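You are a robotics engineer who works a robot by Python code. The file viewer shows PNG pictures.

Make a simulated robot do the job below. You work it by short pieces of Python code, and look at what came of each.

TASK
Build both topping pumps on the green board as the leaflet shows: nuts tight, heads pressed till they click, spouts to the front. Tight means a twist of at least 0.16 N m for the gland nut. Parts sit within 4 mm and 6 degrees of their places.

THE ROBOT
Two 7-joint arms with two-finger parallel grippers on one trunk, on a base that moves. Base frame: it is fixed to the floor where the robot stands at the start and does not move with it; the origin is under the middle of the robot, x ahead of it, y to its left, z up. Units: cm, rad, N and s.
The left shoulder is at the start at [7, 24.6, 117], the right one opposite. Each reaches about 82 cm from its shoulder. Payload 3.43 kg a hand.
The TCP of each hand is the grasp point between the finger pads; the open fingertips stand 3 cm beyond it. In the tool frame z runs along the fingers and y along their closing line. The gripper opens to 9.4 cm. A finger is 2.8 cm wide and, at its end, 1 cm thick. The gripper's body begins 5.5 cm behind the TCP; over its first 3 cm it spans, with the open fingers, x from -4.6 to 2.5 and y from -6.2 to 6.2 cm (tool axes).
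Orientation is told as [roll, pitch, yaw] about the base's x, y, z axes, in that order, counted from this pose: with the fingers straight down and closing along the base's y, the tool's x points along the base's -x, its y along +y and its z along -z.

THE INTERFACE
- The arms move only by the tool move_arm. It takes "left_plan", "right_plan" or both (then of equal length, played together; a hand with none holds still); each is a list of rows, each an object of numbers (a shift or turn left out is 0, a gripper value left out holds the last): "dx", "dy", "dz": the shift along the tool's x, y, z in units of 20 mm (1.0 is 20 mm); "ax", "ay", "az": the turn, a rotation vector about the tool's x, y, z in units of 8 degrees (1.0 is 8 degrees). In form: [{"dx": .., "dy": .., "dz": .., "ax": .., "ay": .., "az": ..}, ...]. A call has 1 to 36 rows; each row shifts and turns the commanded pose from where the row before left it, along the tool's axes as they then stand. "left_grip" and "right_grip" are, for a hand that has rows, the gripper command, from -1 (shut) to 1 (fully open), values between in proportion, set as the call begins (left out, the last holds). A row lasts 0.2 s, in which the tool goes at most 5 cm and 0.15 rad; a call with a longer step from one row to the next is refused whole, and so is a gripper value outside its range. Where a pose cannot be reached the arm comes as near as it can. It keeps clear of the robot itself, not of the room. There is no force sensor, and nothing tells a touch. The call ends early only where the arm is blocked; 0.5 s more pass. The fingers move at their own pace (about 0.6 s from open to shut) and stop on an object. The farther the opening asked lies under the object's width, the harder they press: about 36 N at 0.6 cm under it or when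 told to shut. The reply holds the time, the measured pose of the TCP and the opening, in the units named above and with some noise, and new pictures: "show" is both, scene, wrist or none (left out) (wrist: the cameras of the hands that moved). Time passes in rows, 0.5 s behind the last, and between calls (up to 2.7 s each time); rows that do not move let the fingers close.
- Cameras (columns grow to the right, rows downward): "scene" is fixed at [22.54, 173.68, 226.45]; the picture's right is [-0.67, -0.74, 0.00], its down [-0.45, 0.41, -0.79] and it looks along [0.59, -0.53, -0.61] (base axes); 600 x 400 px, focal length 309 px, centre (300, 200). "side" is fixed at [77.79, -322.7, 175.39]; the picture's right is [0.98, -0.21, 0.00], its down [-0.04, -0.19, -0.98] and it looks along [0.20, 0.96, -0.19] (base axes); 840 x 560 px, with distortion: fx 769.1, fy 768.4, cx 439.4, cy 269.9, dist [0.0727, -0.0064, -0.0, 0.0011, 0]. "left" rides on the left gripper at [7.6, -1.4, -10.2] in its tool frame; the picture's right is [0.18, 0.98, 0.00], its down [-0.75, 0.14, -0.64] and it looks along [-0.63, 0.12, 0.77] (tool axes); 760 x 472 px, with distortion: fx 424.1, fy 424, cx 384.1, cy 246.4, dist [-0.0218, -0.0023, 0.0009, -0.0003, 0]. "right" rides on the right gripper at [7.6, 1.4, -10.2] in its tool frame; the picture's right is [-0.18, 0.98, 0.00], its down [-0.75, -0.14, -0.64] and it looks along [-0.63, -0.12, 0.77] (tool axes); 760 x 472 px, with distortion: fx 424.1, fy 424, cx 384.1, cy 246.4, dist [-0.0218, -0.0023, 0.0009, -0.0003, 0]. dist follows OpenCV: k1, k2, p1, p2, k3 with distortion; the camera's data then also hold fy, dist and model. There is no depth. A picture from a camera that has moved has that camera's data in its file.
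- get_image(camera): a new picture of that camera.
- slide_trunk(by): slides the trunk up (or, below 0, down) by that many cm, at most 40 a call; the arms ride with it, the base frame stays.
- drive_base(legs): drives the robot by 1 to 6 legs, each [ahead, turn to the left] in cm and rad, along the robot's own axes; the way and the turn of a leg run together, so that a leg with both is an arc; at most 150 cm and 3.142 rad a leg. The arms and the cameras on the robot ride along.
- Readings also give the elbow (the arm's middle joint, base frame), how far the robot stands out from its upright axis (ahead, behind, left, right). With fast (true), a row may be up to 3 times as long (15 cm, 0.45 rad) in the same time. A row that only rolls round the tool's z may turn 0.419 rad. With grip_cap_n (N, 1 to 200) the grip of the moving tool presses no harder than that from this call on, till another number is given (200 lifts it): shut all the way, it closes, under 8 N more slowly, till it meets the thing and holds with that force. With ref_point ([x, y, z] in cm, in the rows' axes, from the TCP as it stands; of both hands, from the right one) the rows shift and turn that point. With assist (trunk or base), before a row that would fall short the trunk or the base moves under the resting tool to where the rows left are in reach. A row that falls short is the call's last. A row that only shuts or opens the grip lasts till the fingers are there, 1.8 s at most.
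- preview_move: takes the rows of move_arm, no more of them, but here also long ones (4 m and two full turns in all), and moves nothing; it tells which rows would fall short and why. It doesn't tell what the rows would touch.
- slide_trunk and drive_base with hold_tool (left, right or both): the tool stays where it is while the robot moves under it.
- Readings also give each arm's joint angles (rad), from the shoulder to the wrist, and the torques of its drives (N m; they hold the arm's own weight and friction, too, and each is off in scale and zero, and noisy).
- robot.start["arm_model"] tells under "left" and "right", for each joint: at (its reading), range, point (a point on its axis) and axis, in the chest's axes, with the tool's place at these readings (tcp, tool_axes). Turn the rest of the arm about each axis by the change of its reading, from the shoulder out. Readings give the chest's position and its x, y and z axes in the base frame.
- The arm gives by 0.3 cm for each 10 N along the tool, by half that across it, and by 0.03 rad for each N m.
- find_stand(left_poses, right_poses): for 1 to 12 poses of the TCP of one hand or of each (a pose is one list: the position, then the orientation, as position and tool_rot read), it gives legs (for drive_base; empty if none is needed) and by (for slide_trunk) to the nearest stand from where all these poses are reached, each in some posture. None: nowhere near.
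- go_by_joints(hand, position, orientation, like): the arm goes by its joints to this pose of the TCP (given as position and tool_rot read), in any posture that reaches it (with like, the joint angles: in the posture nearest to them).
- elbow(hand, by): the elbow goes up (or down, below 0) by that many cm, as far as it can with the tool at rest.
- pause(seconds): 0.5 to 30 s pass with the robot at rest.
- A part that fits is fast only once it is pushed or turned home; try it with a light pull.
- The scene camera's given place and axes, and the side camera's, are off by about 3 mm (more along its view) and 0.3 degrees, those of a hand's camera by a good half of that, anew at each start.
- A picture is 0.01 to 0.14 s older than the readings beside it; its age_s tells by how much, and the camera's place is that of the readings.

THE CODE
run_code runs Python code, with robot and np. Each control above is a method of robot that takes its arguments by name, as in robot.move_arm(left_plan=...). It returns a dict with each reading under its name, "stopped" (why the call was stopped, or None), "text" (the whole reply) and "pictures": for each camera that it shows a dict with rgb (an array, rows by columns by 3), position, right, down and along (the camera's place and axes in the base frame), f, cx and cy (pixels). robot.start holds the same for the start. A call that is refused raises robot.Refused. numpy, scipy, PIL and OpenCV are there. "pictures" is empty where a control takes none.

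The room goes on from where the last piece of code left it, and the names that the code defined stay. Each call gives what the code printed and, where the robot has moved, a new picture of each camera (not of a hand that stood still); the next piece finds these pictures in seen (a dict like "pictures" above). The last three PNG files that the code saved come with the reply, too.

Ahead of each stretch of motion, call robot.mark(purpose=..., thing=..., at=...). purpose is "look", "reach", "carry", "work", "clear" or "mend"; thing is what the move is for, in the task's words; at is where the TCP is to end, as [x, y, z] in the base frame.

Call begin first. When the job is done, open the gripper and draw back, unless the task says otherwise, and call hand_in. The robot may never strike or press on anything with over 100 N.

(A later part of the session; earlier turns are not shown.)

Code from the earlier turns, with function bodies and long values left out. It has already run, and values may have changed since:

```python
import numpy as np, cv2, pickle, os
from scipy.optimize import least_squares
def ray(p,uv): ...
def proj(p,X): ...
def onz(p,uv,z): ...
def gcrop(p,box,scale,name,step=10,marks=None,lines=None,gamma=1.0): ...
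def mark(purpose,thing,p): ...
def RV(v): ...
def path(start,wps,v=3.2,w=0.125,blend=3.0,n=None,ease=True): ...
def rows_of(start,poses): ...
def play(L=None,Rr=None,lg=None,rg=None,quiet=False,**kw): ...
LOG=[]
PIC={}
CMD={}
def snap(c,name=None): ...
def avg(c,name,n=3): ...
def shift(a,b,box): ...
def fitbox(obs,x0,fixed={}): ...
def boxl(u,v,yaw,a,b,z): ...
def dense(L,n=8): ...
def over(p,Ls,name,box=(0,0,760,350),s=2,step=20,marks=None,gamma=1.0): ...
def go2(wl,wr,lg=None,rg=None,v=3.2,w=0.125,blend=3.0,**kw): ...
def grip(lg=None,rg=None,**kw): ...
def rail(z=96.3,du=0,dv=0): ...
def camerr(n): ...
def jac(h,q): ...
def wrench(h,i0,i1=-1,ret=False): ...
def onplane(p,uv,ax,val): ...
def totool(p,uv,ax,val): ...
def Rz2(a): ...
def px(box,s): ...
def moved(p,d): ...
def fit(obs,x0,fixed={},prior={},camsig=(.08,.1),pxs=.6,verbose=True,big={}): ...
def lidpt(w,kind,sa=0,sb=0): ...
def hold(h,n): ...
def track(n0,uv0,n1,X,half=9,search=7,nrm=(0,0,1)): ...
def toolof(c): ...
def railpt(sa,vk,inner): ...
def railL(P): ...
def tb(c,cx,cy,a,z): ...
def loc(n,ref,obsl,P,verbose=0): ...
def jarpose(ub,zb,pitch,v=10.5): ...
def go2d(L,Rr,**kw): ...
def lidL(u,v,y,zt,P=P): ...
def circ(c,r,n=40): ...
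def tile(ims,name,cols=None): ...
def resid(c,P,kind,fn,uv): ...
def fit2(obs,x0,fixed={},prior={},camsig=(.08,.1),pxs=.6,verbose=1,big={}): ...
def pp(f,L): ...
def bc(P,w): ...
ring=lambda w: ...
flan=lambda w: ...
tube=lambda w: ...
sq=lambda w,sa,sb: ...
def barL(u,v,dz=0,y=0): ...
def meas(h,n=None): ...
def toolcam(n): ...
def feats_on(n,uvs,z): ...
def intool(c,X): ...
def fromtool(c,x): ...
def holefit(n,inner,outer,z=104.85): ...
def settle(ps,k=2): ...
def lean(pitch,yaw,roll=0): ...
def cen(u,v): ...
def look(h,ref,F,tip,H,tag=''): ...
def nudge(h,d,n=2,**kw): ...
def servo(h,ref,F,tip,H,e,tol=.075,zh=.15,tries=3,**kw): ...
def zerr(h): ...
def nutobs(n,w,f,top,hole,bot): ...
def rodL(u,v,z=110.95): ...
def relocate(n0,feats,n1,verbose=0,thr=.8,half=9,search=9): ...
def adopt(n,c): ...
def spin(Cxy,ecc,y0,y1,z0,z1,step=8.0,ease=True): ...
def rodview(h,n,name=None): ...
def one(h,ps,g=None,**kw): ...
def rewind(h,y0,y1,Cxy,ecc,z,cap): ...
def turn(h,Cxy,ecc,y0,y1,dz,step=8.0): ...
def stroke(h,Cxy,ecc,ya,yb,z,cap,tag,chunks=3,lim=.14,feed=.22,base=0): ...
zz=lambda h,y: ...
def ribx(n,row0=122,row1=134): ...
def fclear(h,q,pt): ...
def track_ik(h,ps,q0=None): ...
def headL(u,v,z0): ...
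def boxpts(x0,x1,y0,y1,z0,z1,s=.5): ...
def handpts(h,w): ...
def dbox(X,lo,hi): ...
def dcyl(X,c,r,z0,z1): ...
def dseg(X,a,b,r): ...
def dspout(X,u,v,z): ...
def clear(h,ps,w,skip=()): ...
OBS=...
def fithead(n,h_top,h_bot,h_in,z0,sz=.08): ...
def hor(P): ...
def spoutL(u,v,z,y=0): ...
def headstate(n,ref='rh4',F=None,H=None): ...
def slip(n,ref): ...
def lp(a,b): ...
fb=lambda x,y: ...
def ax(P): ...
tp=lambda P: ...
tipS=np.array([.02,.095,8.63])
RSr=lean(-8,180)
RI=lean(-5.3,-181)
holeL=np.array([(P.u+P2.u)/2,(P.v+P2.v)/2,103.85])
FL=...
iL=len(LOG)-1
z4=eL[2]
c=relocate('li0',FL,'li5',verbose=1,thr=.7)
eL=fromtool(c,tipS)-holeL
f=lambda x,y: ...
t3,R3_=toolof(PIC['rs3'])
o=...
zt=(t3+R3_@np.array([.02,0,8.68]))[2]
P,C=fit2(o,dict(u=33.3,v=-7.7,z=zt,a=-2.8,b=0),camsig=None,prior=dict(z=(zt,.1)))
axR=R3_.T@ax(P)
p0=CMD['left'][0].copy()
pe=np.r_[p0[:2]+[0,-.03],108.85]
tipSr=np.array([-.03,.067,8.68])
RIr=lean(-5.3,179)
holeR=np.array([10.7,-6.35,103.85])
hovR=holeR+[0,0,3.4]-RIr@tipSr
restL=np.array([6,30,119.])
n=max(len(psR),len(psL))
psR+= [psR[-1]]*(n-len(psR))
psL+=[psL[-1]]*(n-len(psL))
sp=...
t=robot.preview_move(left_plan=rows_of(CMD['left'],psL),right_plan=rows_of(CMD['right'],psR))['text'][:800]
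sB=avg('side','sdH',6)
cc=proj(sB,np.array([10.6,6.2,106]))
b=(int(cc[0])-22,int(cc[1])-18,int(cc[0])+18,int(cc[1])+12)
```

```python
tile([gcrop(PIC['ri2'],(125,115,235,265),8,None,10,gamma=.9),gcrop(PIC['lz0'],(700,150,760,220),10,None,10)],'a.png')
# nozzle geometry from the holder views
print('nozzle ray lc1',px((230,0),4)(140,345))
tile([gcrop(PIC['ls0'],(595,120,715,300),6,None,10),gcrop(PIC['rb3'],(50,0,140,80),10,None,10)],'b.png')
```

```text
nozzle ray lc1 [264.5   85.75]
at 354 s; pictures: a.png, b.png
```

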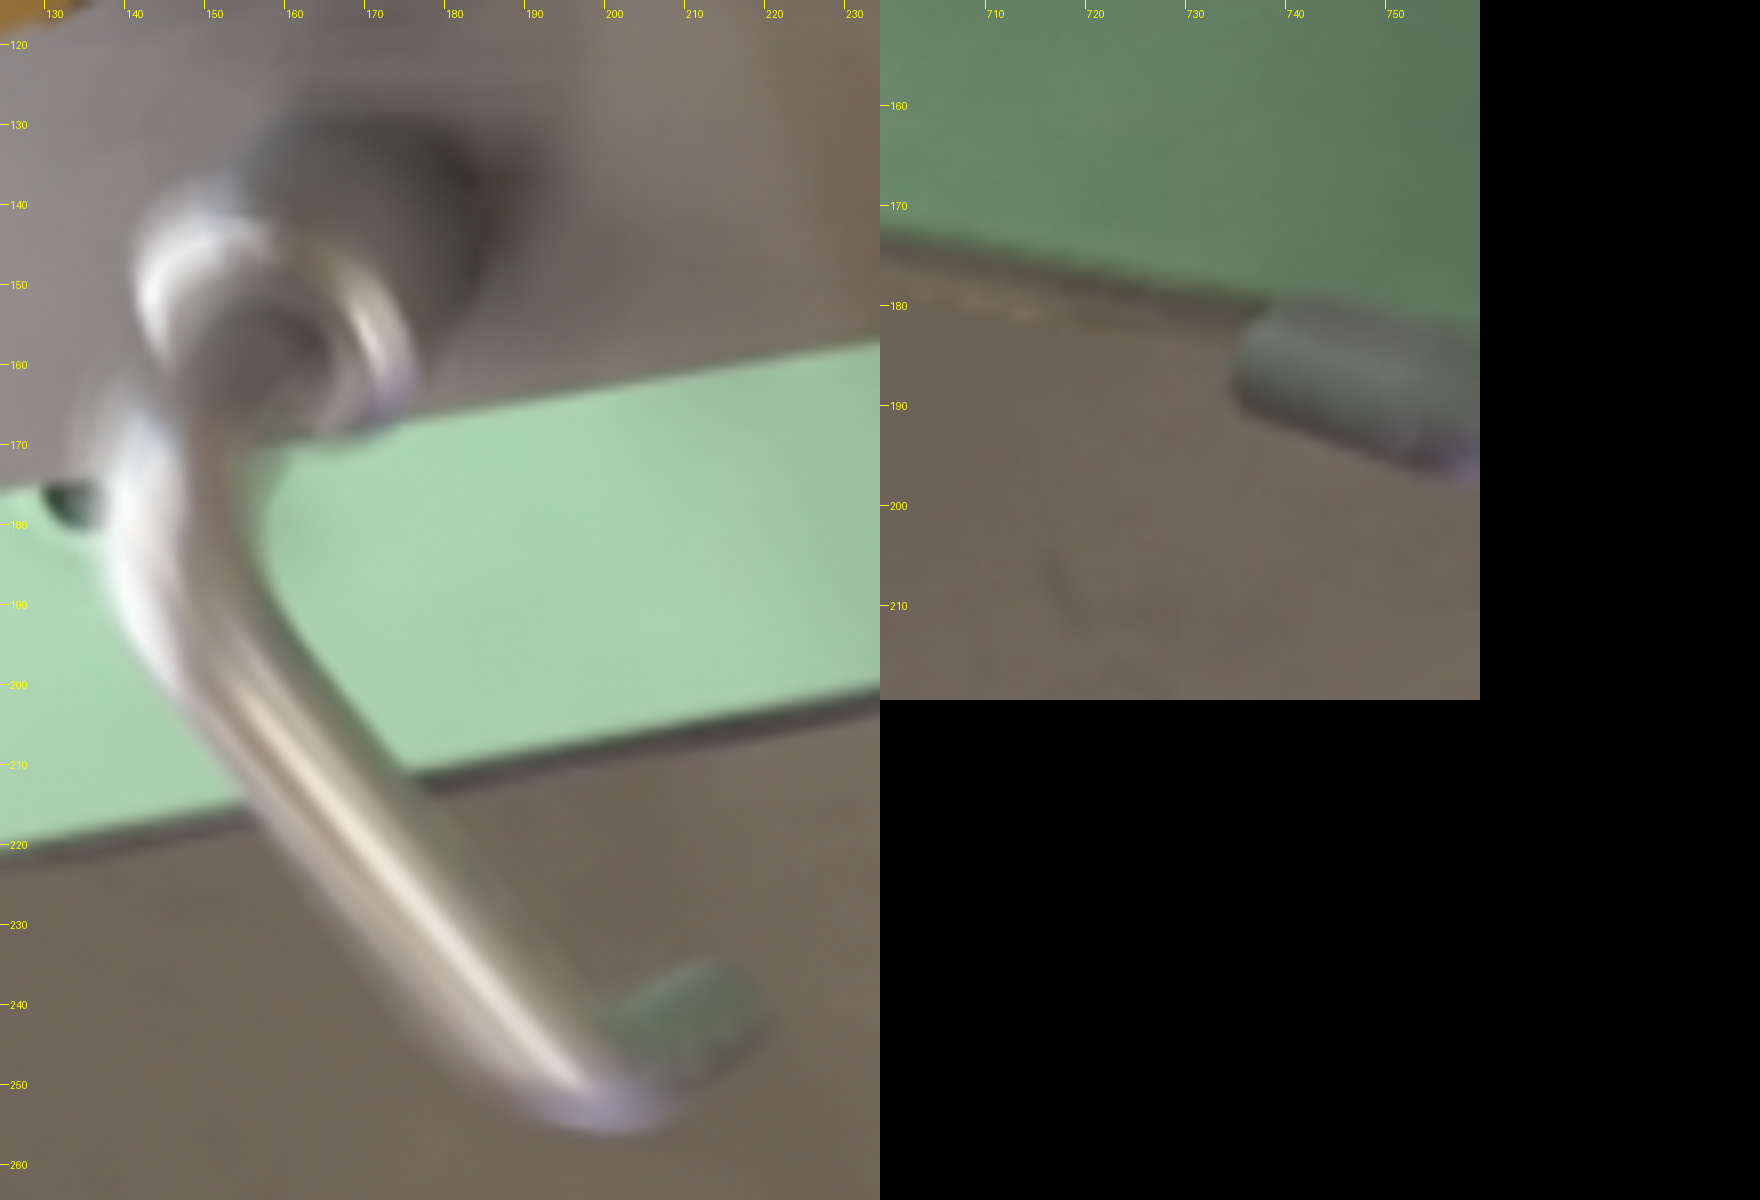

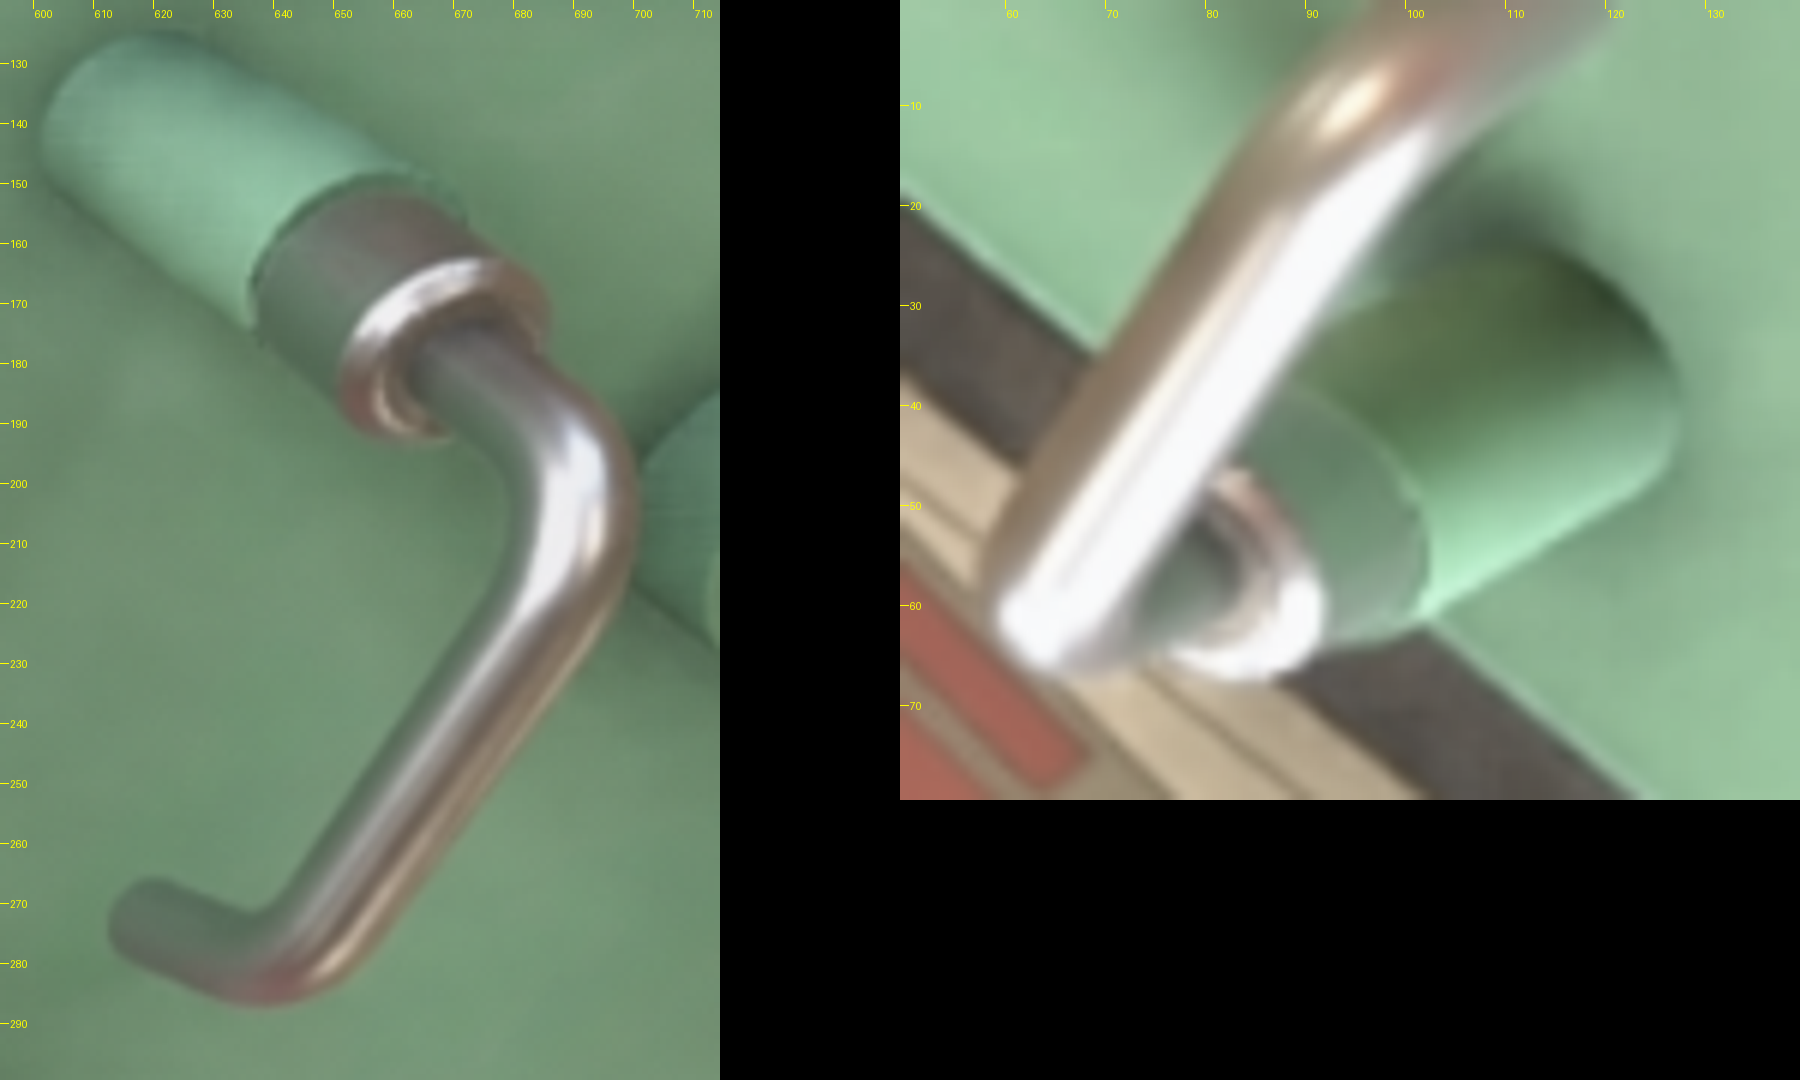

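```python
def sline(g):
    H,R1,Lr,R2,ph,Ln=g; ph=np.radians(ph); pts=[(0,1.5)]
    for a in np.linspace(0,np.pi/2,10): pts.append((R1-R1*np.cos(a),H-R1+R1*np.sin(a)))
    for a in np.linspace(0,ph,10): pts.append((Lr+R2*np.sin(a),H-R2+R2*np.cos(a)))
    x,z=pts[-1]; pts.append((x+Ln*np.cos(ph),z-Ln*np.sin(ph)))
    return np.array([(-x,0,z) for x,z in pts])
def sR(y,tl,sd=0): return Rz2(y)@RV(np.radians([sd,-tl,0]))
def raypoly(c,uv,L,r):
    v=ray(c,np.atleast_2d(uv)); o=c['position']; D=np.vstack([np.linspace(a,b,12) for a,b in zip(L[:-2],L[1:-1])]+[np.linspace(L[-2],L[-1],30)])
    D=np.vstack([D,np.linspace(L[10],L[11],120)])
    d=np.linalg.norm(np.cross(v[:,None],(D-o)[None]),axis=2); i=d.argmin(1); return (d.min(1)-r)/np.linalg.norm(D[i]-o,axis=1)*c['f']
def sres(c,p,R,g,ob):
    L=p+sline(g)@R.T; out=[]; axz=R[:,2]
    if 'tube' in ob: out.append(raypoly(c,ob['tube'],L,.43))
    for k,z,r in(('top',1.42,.9),('bot',0,.9)):
        if k in ob: out.append(resid(c,None,'circ',lambda P:(p+z*axz,r,axz),ob[k]))
    if 'tip' in ob:
        a=L[-1]-L[-2]; a/=np.linalg.norm(a); out.append(resid(c,None,'circ',lambda P:(L[-1],.43,a),ob['tip']))
    return np.concatenate(out)
f1=px((230,0),4); f0=px((290,0),6); f3=px((595,120),6)
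OB={('lc1','L'):dict(tube=pp(f1,[(560,521),(800,560),(1100,618),(1250,648),(480,760),(800,815),(1150,873),(320,440),(400,487),(265,355),(85,460),(140,580),(240,675),(330,722),(1350,898),(1500,870),(1590,780),(1595,700),(1540,600),(1380,666)]),
   top=pp(f1,[(1180,590),(1215,490),(1293,407),(1405,367),(1482,393),(1540,455),(1547,497)]),bot=pp(f1,[(1117,450),(1150,365),(1230,295),(1320,271),(1385,288)]),tip=pp(f1,[(57,372),(68,325),(110,287),(165,272),(210,288)])),
 ('lc0','L'):dict(tube=pp(f0,[(450,278),(700,330),(1000,392),(450,478),(800,548),(1050,600),(280,210),(350,248),(150,315),(250,415),(1200,614),(1300,578),(1340,480)]),top=pp(f0,[(1058,390),(1100,300),(1180,247),(1255,230),(1340,280),(1376,370)]),tip=pp(f0,[(89,205),(105,160),(140,130),(180,121)])),
 ('ls0','R'):dict(tube=pp(f3,[(440,665),(320,840),(560,700),(400,925),(260,1007),(330,985),(170,982),(250,912),(505,500),(640,500),(600,410),(495,575),(620,610)]),top=pp(f3,[(338,385),(365,315),(420,273),(480,258),(535,275),(552,315),(400,440)]),bot=pp(f3,[(255,295),(285,240),(330,203),(390,190)]),tip=pp(f3,[(108,925),(120,895),(155,876)]))}
def res(x):
    g=x[:6]; out=[]
    for i,((n,s),ob) in enumerate(OB.items()):
        p=x[7+4*i:10+4*i]; out.append(sres(PIC[n],p,sR(x[10+4*i],x[6]),g,ob)/.7)
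        out.append([(p[2]-95.55)/.08,x[10+4*i]/1.0])
    out.append([(x[6]-2.8)/.5]); return np.concatenate(out)
x0=np.r_[4.0,1.2,4.3,1.2,70,1.2,2.8,33.3,7.2,95.55,0,33.3,7.1,95.55,0,33.1,-7.7,95.55,0]
s=least_squares(res,x0,loss='soft_l1',f_scale=2); print(s.x,np.abs(s.fun).max(),np.sqrt((s.fun**2).mean())); gS_=s.x[:6]; print(sline(gS_)[-1])
fa=px((125,115),8); fb0=px((700,150),10); fb=lambda x,y:fb0(x-880,y)
OL={'ri2':dict(tube=pp(fa,[(245,815),(400,1025),(410,770),(560,965),(610,1135),(520,1110),(100,570),(265,560),(650,990),(720,1080)]),top=pp(fa,[(135,260),(165,195),(340,452),(410,425),(418,370),(380,290),(300,222)]),bot=pp(fa,[(330,112),(410,118),(470,165),(492,235)]),tip=pp(fa,[(715,955),(755,972),(776,1015)])),
    'lz0':dict(tube=pp(fb,[(1300,428),(1420,470),(1400,313)]),tip=pp(fb,[(1230,378),(1243,330),(1280,303),(1245,408)]))}
def res2(x,use=('ri2','lz0')):
    R=sR(x[3],x[4],x[5]); out=[sres(PIC['ri2'],x[:3],R,gS_,OL['ri2'])/.8]
    if 'lz0' in use: out+=[sres(PIC['lz0'],x[:3]+x[6:9],R,gS_,OL['lz0'])/.8]
    out+=[(x[6:9]-[-.2,-.2,0])/.15,[(x[2]-104.1)/.15,x[5]/2.]]; return np.concatenate(out)
for use in(('ri2',),('ri2','lz0')):
    s2=least_squares(lambda x:res2(x,use),np.r_[10.7,6.3,104.1,0,8,0,0,0,0],loss='soft_l1',f_scale=2); print(s2.x,np.sqrt(np.diag(np.linalg.pinv(s2.jac.T@s2.jac))),np.abs(s2.fun).max())
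```

```text
[ 3.942  1.204  4.304  1.1   66.545  1.264  2.308 33.386  7.242 95.505 -0.166 33.4    7.087 95.564 -0.309 33.124 -7.897 95.552  0.04 ] 12.279189795567628 1.481324729819423
[-5.816  0.     2.12 ]
[ 10.737   6.058 104.22    4.93    8.322  -2.059  -0.2    -0.2     0.   ] [0.059 0.081 0.13  0.776 1.12  0.892 0.15  0.15  0.15 ] 4.133766820787017
[ 10.699   6.117 104.126   4.412   9.008  -2.225  -0.267   0.16   -0.281] [0.052 0.074 0.115 0.717 1.005 0.909 0.071 0.205 0.179] 4.965920126912385
at 354 s; pictures: none, as the robot has not moved
```

```python
f=px((355,55),12)
P,C=fit2([('ri2','circ',lambda P:((P.u,P.v,103.9),P.r),pp(f,[(283,480),(287,540),(566,520),(555,580),(525,618),(556,462),(525,410)]))],dict(u=10.6,v=-6.5,r=.64),camsig=None,prior=dict(r=(.64,.01)))
P2,C=fit2([('ri2','circ',lambda P:((P.u,P.v,103.82),P.r),pp(f,[(304,480),(308,535),(545,500),(535,555),(505,600),(530,445),(490,400)]))],dict(u=10.6,v=-6.5,r=.54),camsig=None,prior=dict(r=(.54,.01)))
holeR=np.array([(P.u+P2.u)/2,(P.v+P2.v)/2,103.9])
e=fromtool(PIC['ri2'],tipSr)-holeR; print('tip-hole',e)
FRs=feats_on('ri2',[(309,138),(482,112),(480,23),(289,56)],103.9)
FRo=feats_on('ri2',[(260,152),(109,178),(231,76)],103.9)+feats_on('ri2',[(559,95)],92)+feats_on('ri2',[(183,99)],104.9)
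FR=FRs+FRo
tg=CMD['right'][0]-e+[0,0,.4]
psR=path(CMD['right'],[(tg+[0,0,1.2],RIr),(tg,RIr)],v=.8,blend=.4)
mark('carry','spout to the strawberry hole',tg)
play(Rr=psR); iF=len(LOG)-1
avg('right','ri3',4)
c=relocate('ri2',FR,'ri3',verbose=1); eR=fromtool(c,tipSr)-holeR; print('tip-hole',eR)
over(c,[circ(holeR,.62),circ(fromtool(c,tipSr),.5)],'a.png',box=(355,65,420,140),s=12,step=10)
gcrop(PIC['ri3'],(70,130,230,320),6,'b.png',10)
```

```text
u=10.53(0.03) v=-6.48(0.02) r=0.64(0.01)
max res px [0.5]
u=10.55(0.02) v=-6.48(0.01) r=0.54(0.01)
max res px [0.2]
tip-hole [0.263 0.103 3.305]
right p [  9.69  -6.4  113.  ] rpy [ -0.2   5.  178.8] w 0.78 err [ 0.02 -0.01  0.01] [ 0.1  0.3 -0.1] 
   q [2.208, 0.583, 1.314, 1.874, -0.553, -1.81, -1.326] tq [9.11, 1.0, 5.65, -4.33, -0.17, -0.14, -0.02]
tracked 9 of 9 [0.2 0.3 0.8 0.4 0.3 0.4 0.6 0.4 0.1]
tip-hole [-0.15  -0.004  0.466]
at 356 s; pictures: scene, right, side, a.png, b.png
```

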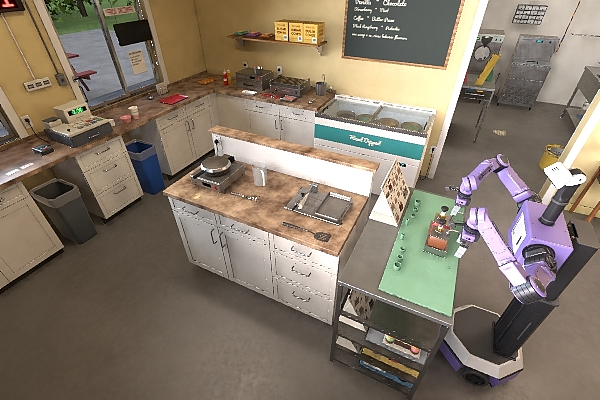

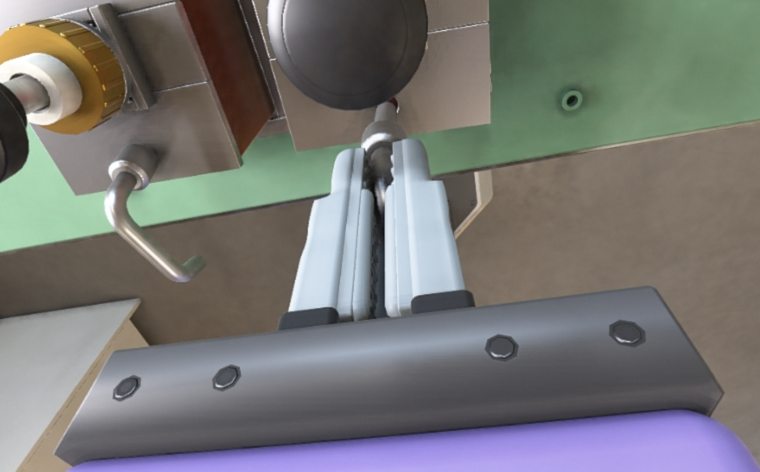

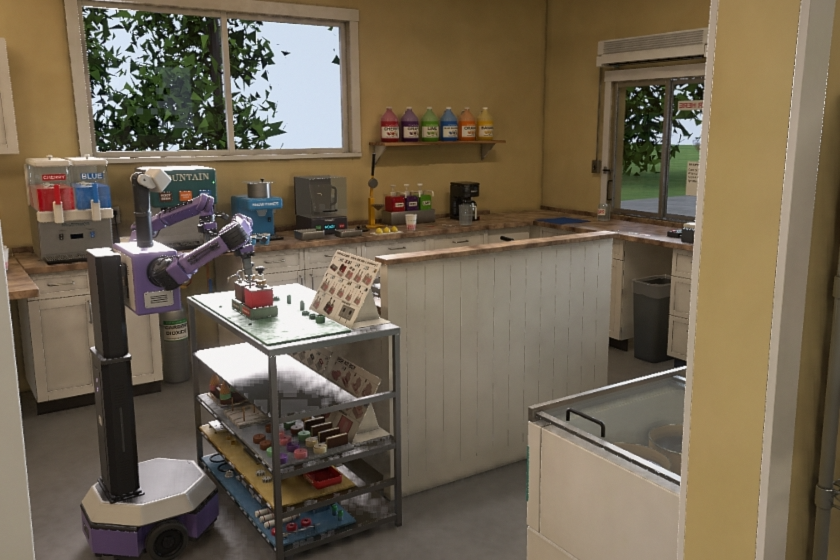

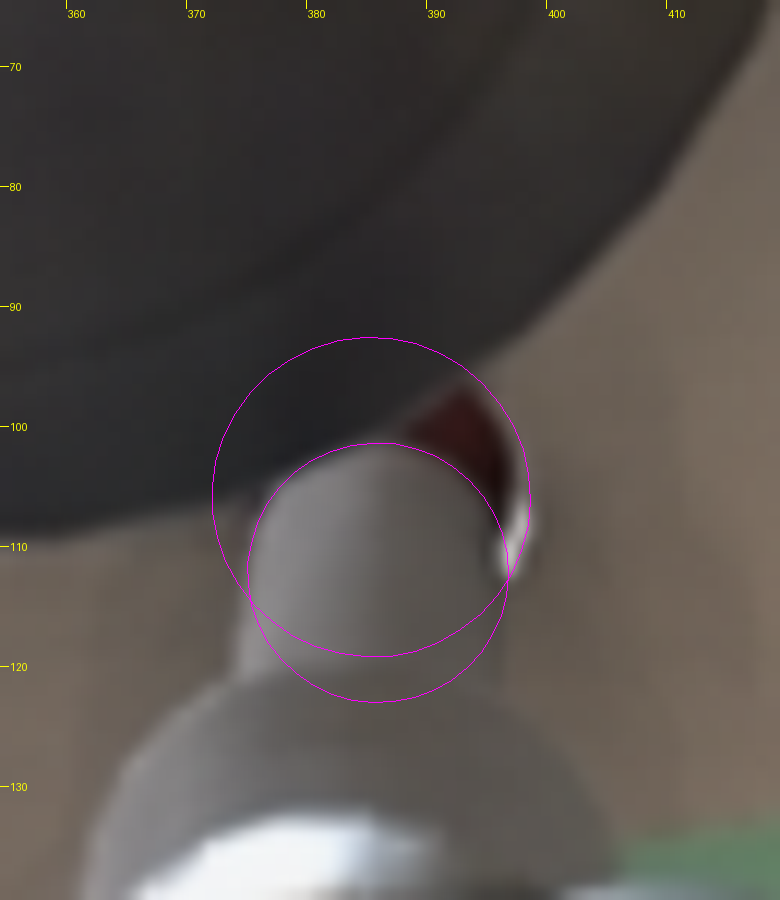

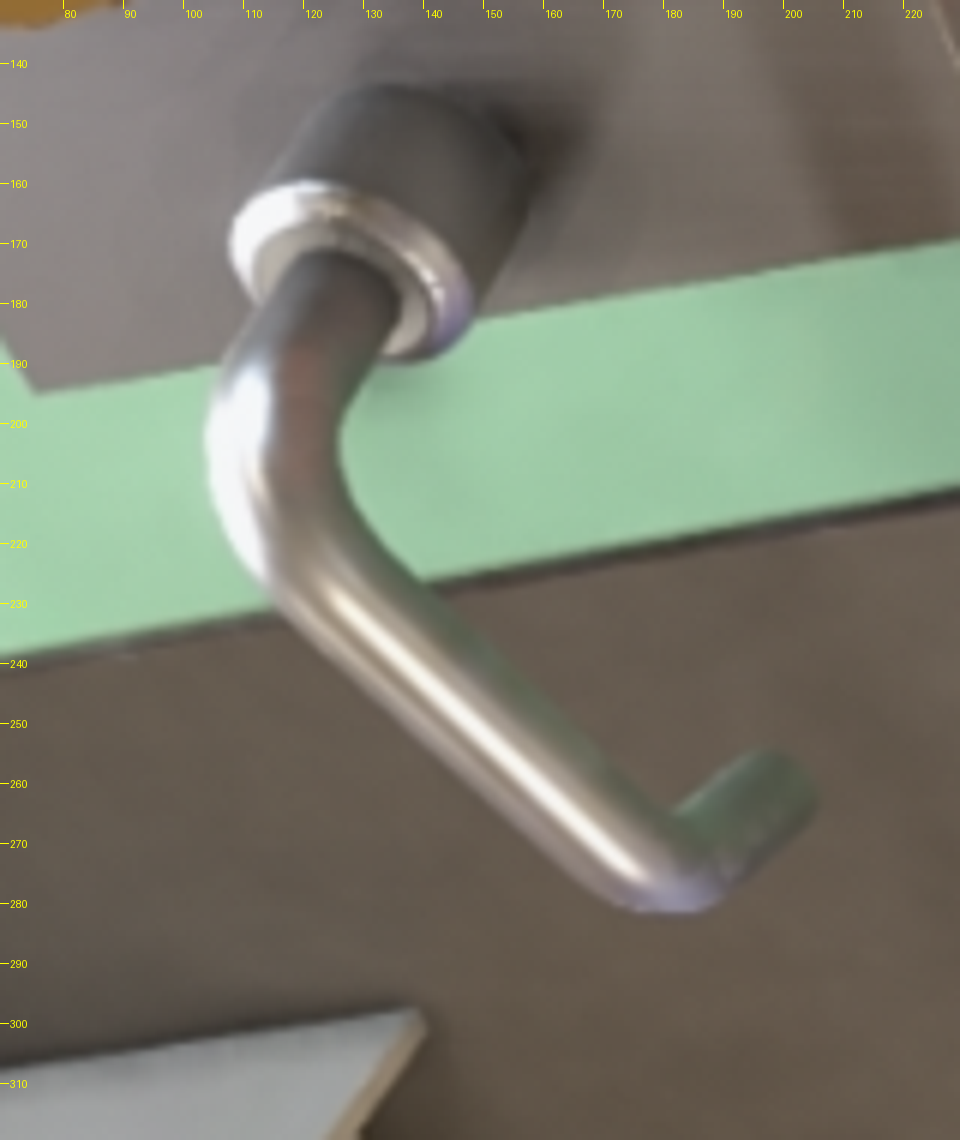

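```python
fa=px((70,130),6)
O3=dict(tube=pp(fa,[(400,715),(560,865),(470,615),(620,770),(670,914),(610,895),(205,440),(340,440),(245,560),(235,350),(720,778),(770,852)]),top=pp(fa,[(229,240),(255,192),(310,180),(400,213),(462,275),(474,320),(440,358),(400,364)]),bot=pp(fa,[(380,85),(440,92),(500,128),(528,175)]),tip=pp(fa,[(765,746),(800,760),(818,800)]))
def fitsp(c,ob,x0,zp=104.1):
    def r(x): return np.r_[sres(c,x[:3],sR(x[3],x[4],x[5]),gS_,ob)/.6,(x[2]-zp)/.12]
    s2=least_squares(r,x0,loss='soft_l1',f_scale=2); print('u v z yaw tilt side',s2.x,np.sqrt(np.diag(np.linalg.pinv(s2.jac.T@s2.jac))),np.abs(s2.fun).max()); return s2.x
xs=fitsp(c,O3,np.r_[10.7,6.2,104.1,0,8,0])
print('lid corners',onz(c,pp(fa,[(33,393)]),103.9),onz(c,(242,165),103.9))
sB=avg('side','sdI',6); cc=proj(sB,np.array([10.6,6.2,106])); b=(int(cc[0])-22,int(cc[1])-18,int(cc[0])+18,int(cc[1])+12)
tile([gcrop(PIC['sdH'],b,22,None,5),gcrop(sB,b,22,None,5)],'b.png')
fr=[snap('right') for i in range(4)]
print([ (p.get('age_s')) for p in fr],[shift(fr[0],p,(150,240,220,295)) for p in fr[1:]])
over(c,[xs[:3]+sline(gS_)@sR(*xs[3:]).T],'a.png',box=(70,130,230,320),s=5,step=10)
```

```text
u v z yaw tilt side [ 10.535   6.282 104.053   6.989  11.867   0.011] [0.039 0.058 0.084 0.468 0.598 0.684] 2.102188907358577
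lid corners [[  9.274  11.017 103.9  ]] [  9.078   1.306 103.9  ]
[0.042, 0.042, 0.042, 0.042] [array([-0.031, -0.024], dtype=float32), array([-0.01 , -0.027], dtype=float32), array([0.007, 0.011], dtype=float32)]
at 356 s; pictures: b.png, a.png
```

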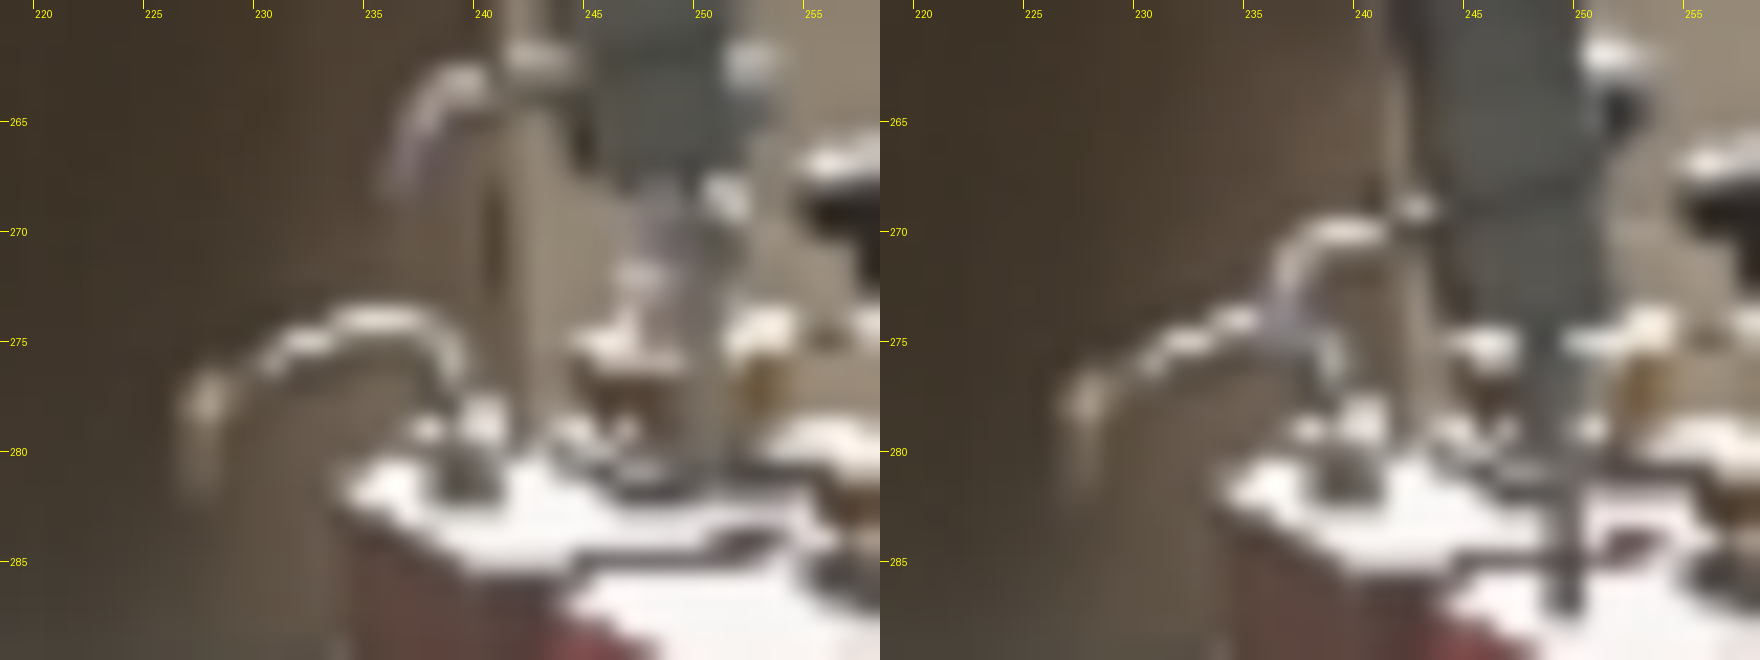

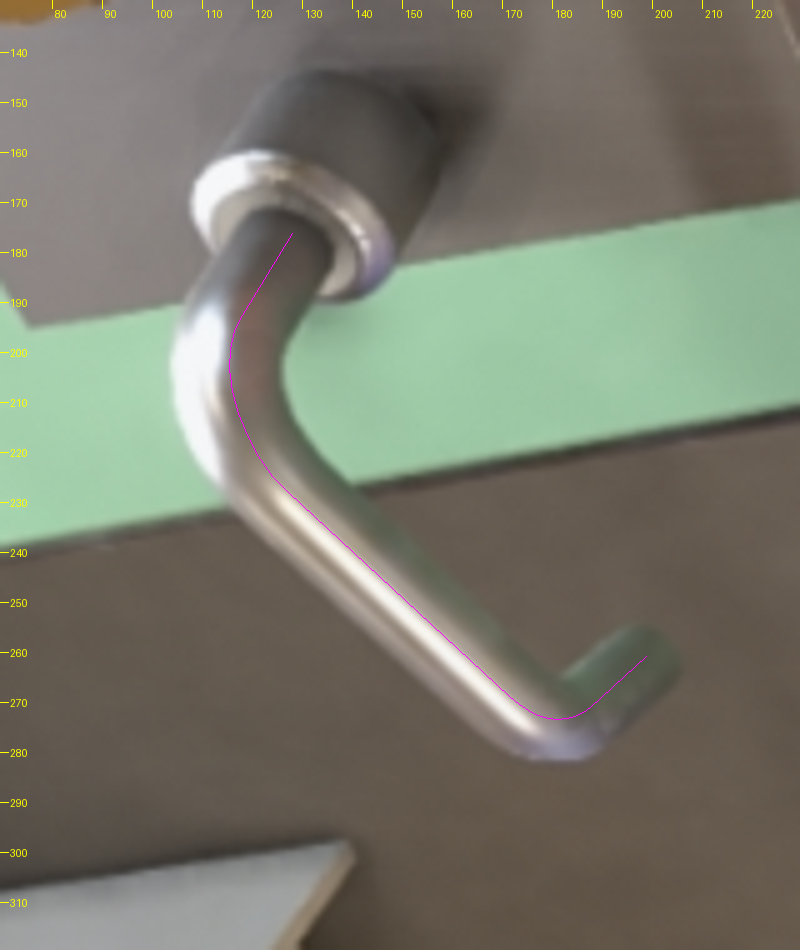

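```python
p0=CMD['right'][0].copy(); pa=p0+np.r_[-eR[:2]*.75,-.05]; p1=np.r_[pa[:2],p0[2]-eR[2]-.5]
psR=[(pa,RIr),(pa+[0,0,-.1],RIr)]+path((pa+[0,0,-.1],RIr),[(p1,RIr)],n=3,ease=False)
mark('carry','spout into the strawberry lid',p1)
play(Rr=psR,quiet=True)
avg('right','ri4'); F=wrench('right',iF,ret=True)
c=relocate('ri2',FR,'ri4',verbose=1); eR=fromtool(c,tipSr)-holeR; print('tip-hole',eR,zerr('right'))
gcrop(PIC['ri4'],(345,80,425,165),10,'a.png',10)
```

```text
right dtq [0.79 0.2  1.18 0.83 0.29 0.16 0.03] F [ 3.7  0.6 -2.1] M [-0.22  0.39  0.01]
tracked 8 of 9 [0.6 0.6 0.9 0.2 0.6 0.6 0.6 0.2]
tip-hole [ 0.013 -0.1   -0.677] [-0.099 -0.084 -0.195]
at 357 s; pictures: scene, right, side, a.png
```

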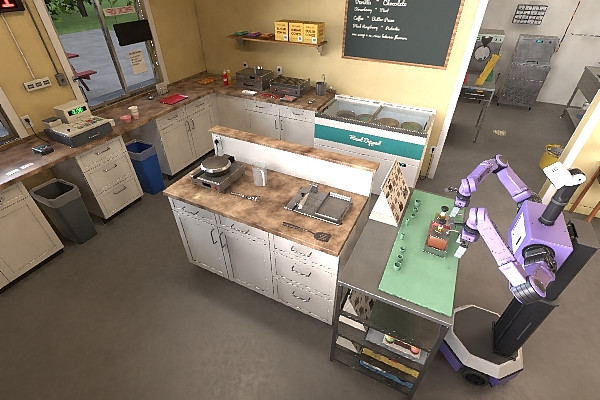

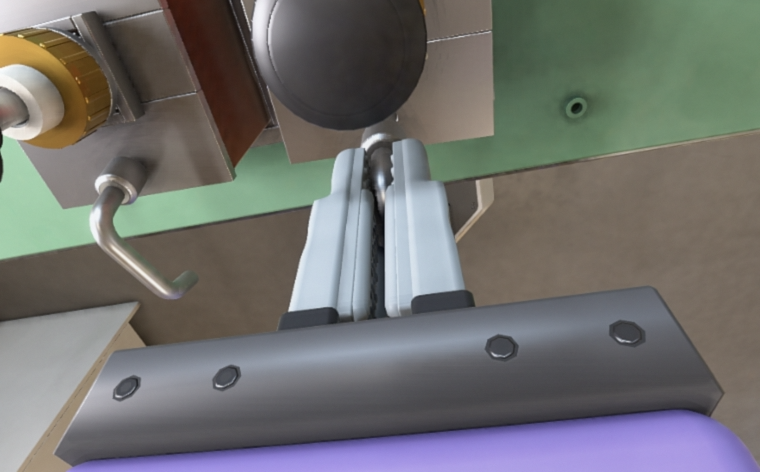

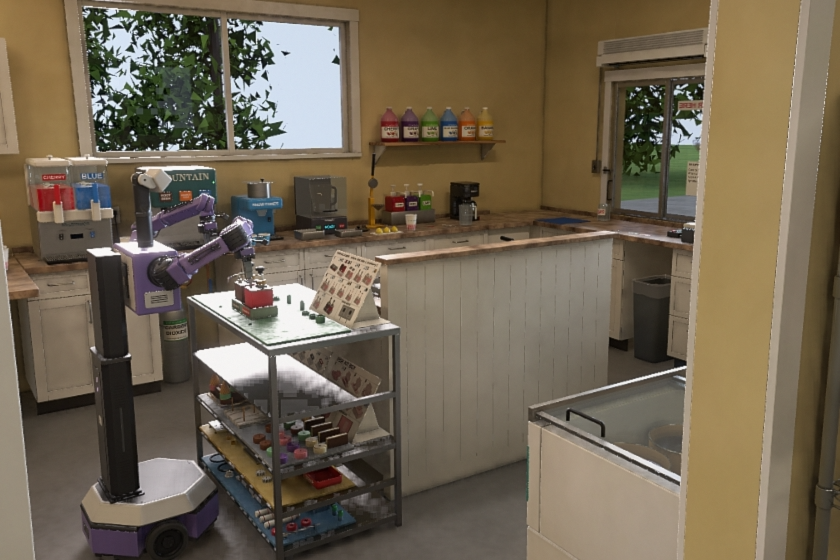

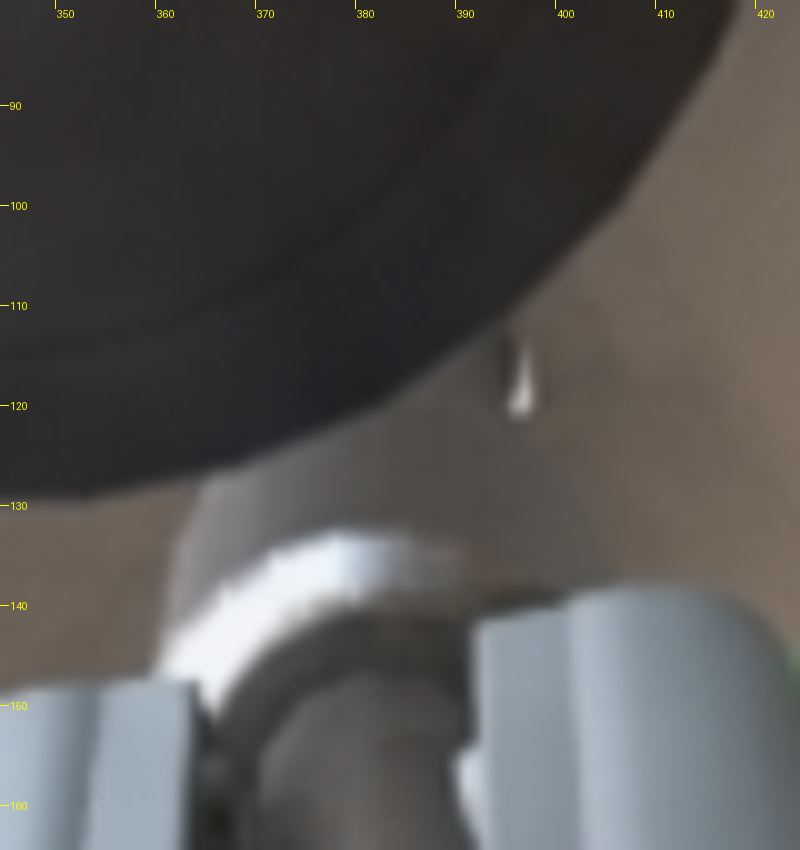

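```python
p0=CMD['right'][0].copy(); zsR=p0[2]-(3.65+eR[2]); print(zsR)
p1=np.r_[p0[:2]+[0,.06],zsR-.3]
mark('work','spout (strawberry): push home',p1)
play(Rr=path(CMD['right'],[(p1,RIr)],v=.8),quiet=True)
def spstate(n,h='right'):
    avg(h,n); F=wrench(h,iF,ret=True)
    c=relocate('ri2',FR,n,verbose=0,thr=.7); e=fromtool(c,tipSr)-holeR; print(n,'tip-hole',e,'cmd',CMD[h][0],'zerr',zerr(h)); return e,c,F
e,c,F=spstate('ri5')
if e[2]<-3.3:
    nudge('right',[0,0,-1.45],n=5); e,c,F=spstate('ri6')
    print(shift(PIC['ri5'],PIC['ri6'],(430,20,620,180)))
avg('side','sdJ',6)
tile([gcrop(PIC[n],(280,0,620,240),2.8,None,20) for n in('ri5','ri6')],'a.png')
```

```text
109.05159463443746
right dtq [-1.01 -0.38 -0.84  2.17  0.3   0.33  0.05] F [4.5 0.7 4.5] M [-0.42  0.7   0.01]
ri5 tip-hole [ 0.07  -0.043 -3.51 ] cmd [  9.779  -6.324 108.752] zerr [-0.015 -0.054  0.343]
right dtq [-9.88 -3.37 -8.55  6.75  0.94  0.89  0.03] F [ 6.3 -1.2 29.9] M [-0.61  1.04 -0.03]
ri6 tip-hole [ 0.014 -0.019 -3.662] cmd [  9.779  -6.324 107.302] zerr [-0.196 -0.105  1.498]
[1.406 0.102]
at 361 s; pictures: scene, right, left, side, a.png
```

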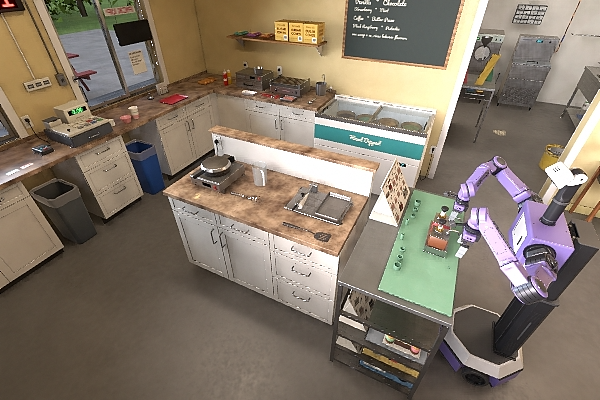

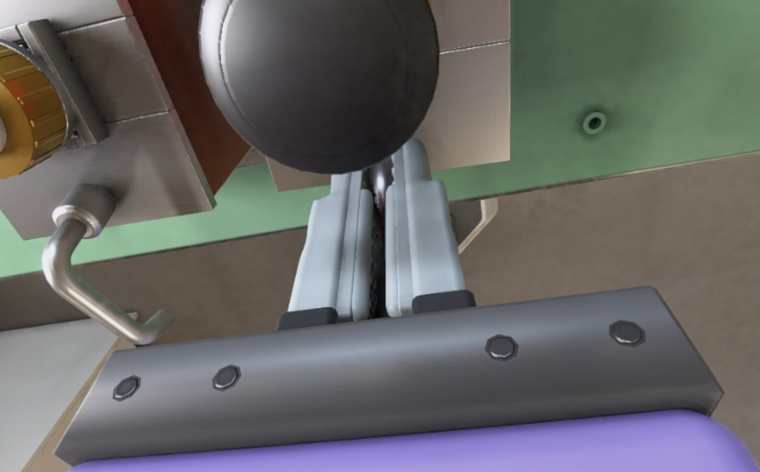

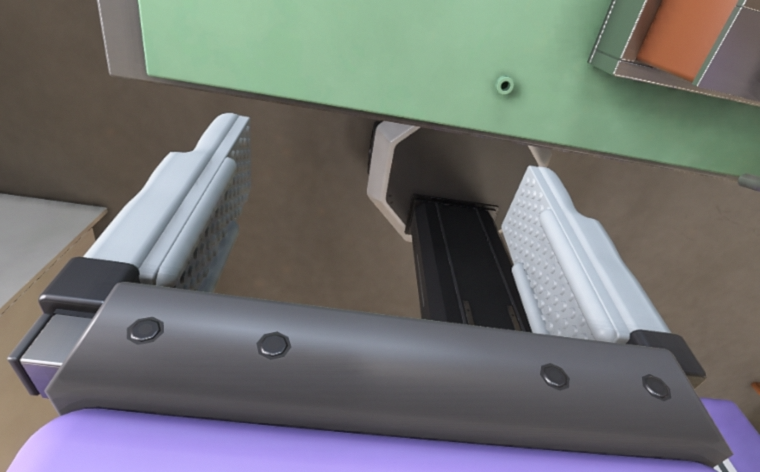

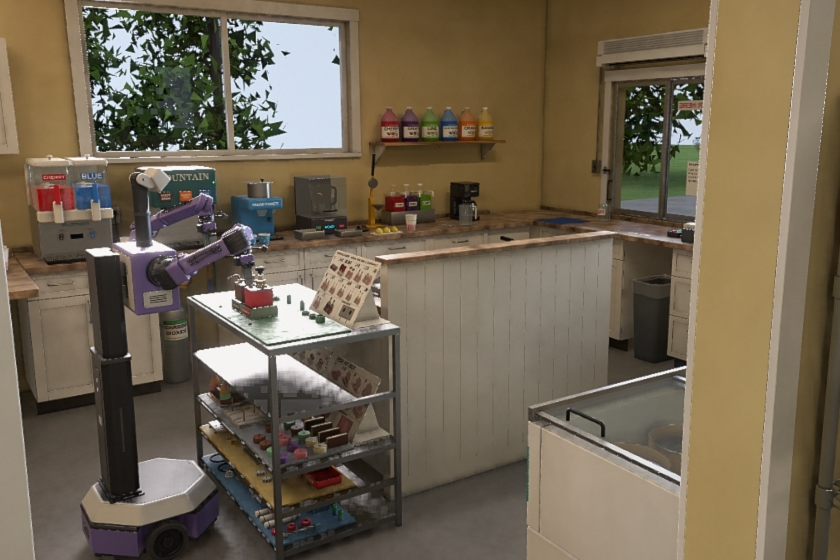

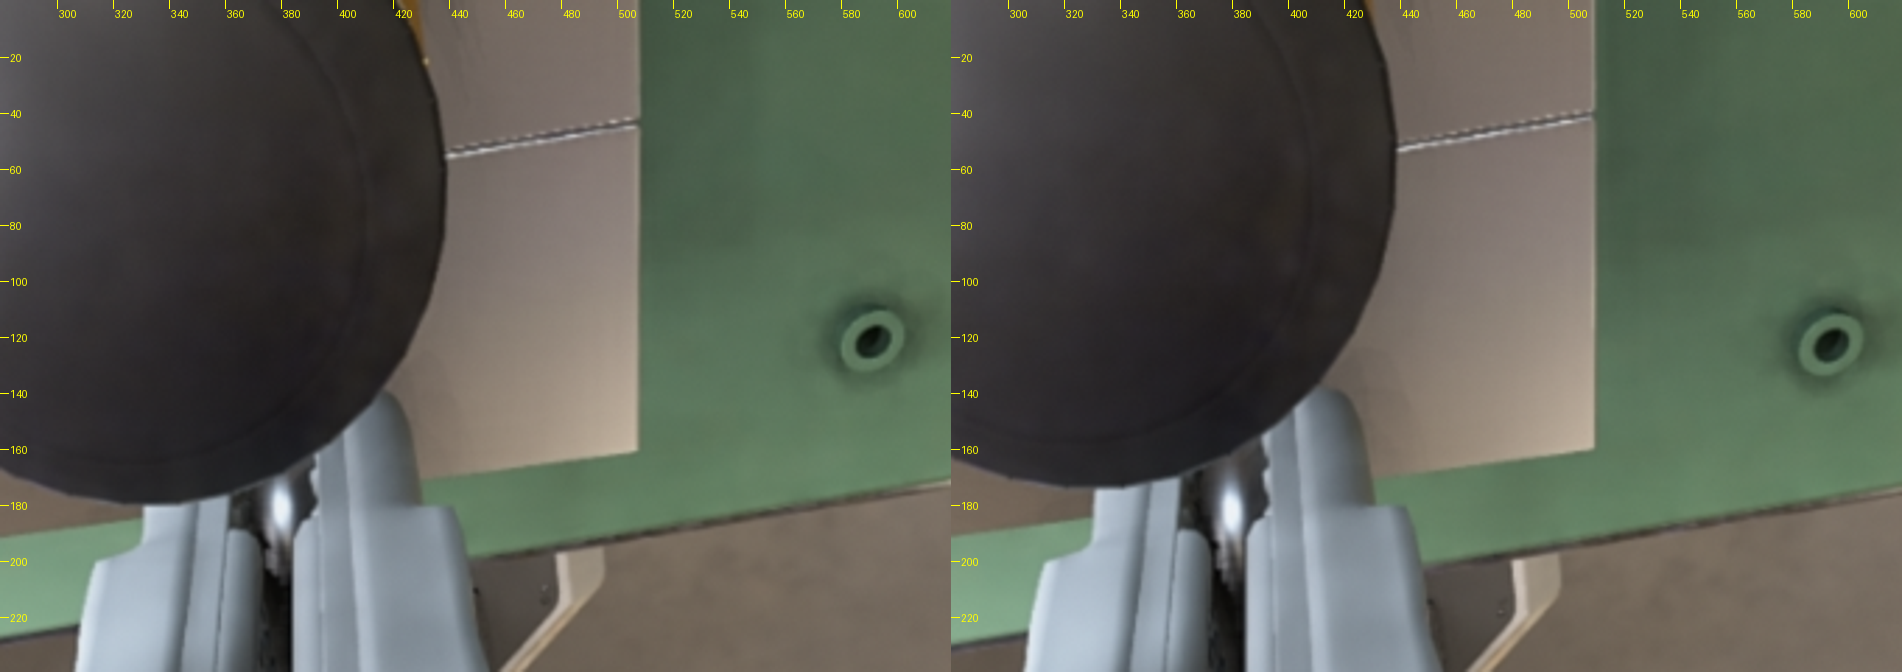

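```python
p0=CMD['right'][0].copy(); up=np.r_[p0[:2],109.75]
mark('work','spout (strawberry): check with a light pull',up)
play(Rr=path(CMD['right'],[(up,RIr)],n=6),quiet=True)
e,c,F=spstate('ri7')
co=relocate('ri2',FRo,'ri7',verbose=1,thr=.7); print('by the other lid and board',fromtool(co,tipSr)-holeR)
for uv,X in FRs:
    q,s_=track('ri2',uv,'ri7',X,half=9,search=12); print(np.round(q-proj(co,X),1),round(float(s_),2))
sB=avg('side','sdK',6); cc=proj(sB,np.array([10.6,-6.4,106])); b=(int(cc[0])-22,int(cc[1])-16,int(cc[0])+20,int(cc[1])+14)
tile([gcrop(PIC['sdJ'],b,22,None,5),gcrop(sB,b,22,None,5)],'b.png')
tile([gcrop(PIC[n],(280,0,620,240),2.8,None,20) for n in('ri5','ri7')],'a.png')
```

```text
right dtq [ 1.66  0.3   1.52 -0.04  0.16  0.11  0.01] F [ 1.9  0.2 -4.2] M [-0.12  0.14 -0.  ]
ri7 tip-hole [-0.064  0.027 -2.881] cmd [  9.779  -6.324 109.75 ] zerr [-0.165 -0.008 -0.057]
tracked 5 of 5 [0.3 0.3 0.7 0.3 0.4]
by the other lid and board [-0.073  0.065 -2.921]
[-1.7 -0.2] 0.69
[-1.   0.1] 0.97
[-2.5 13. ] 0.94
[-10.1  13.2] 0.51
at 362 s; pictures: scene, right, left, side, b.png, a.png
```

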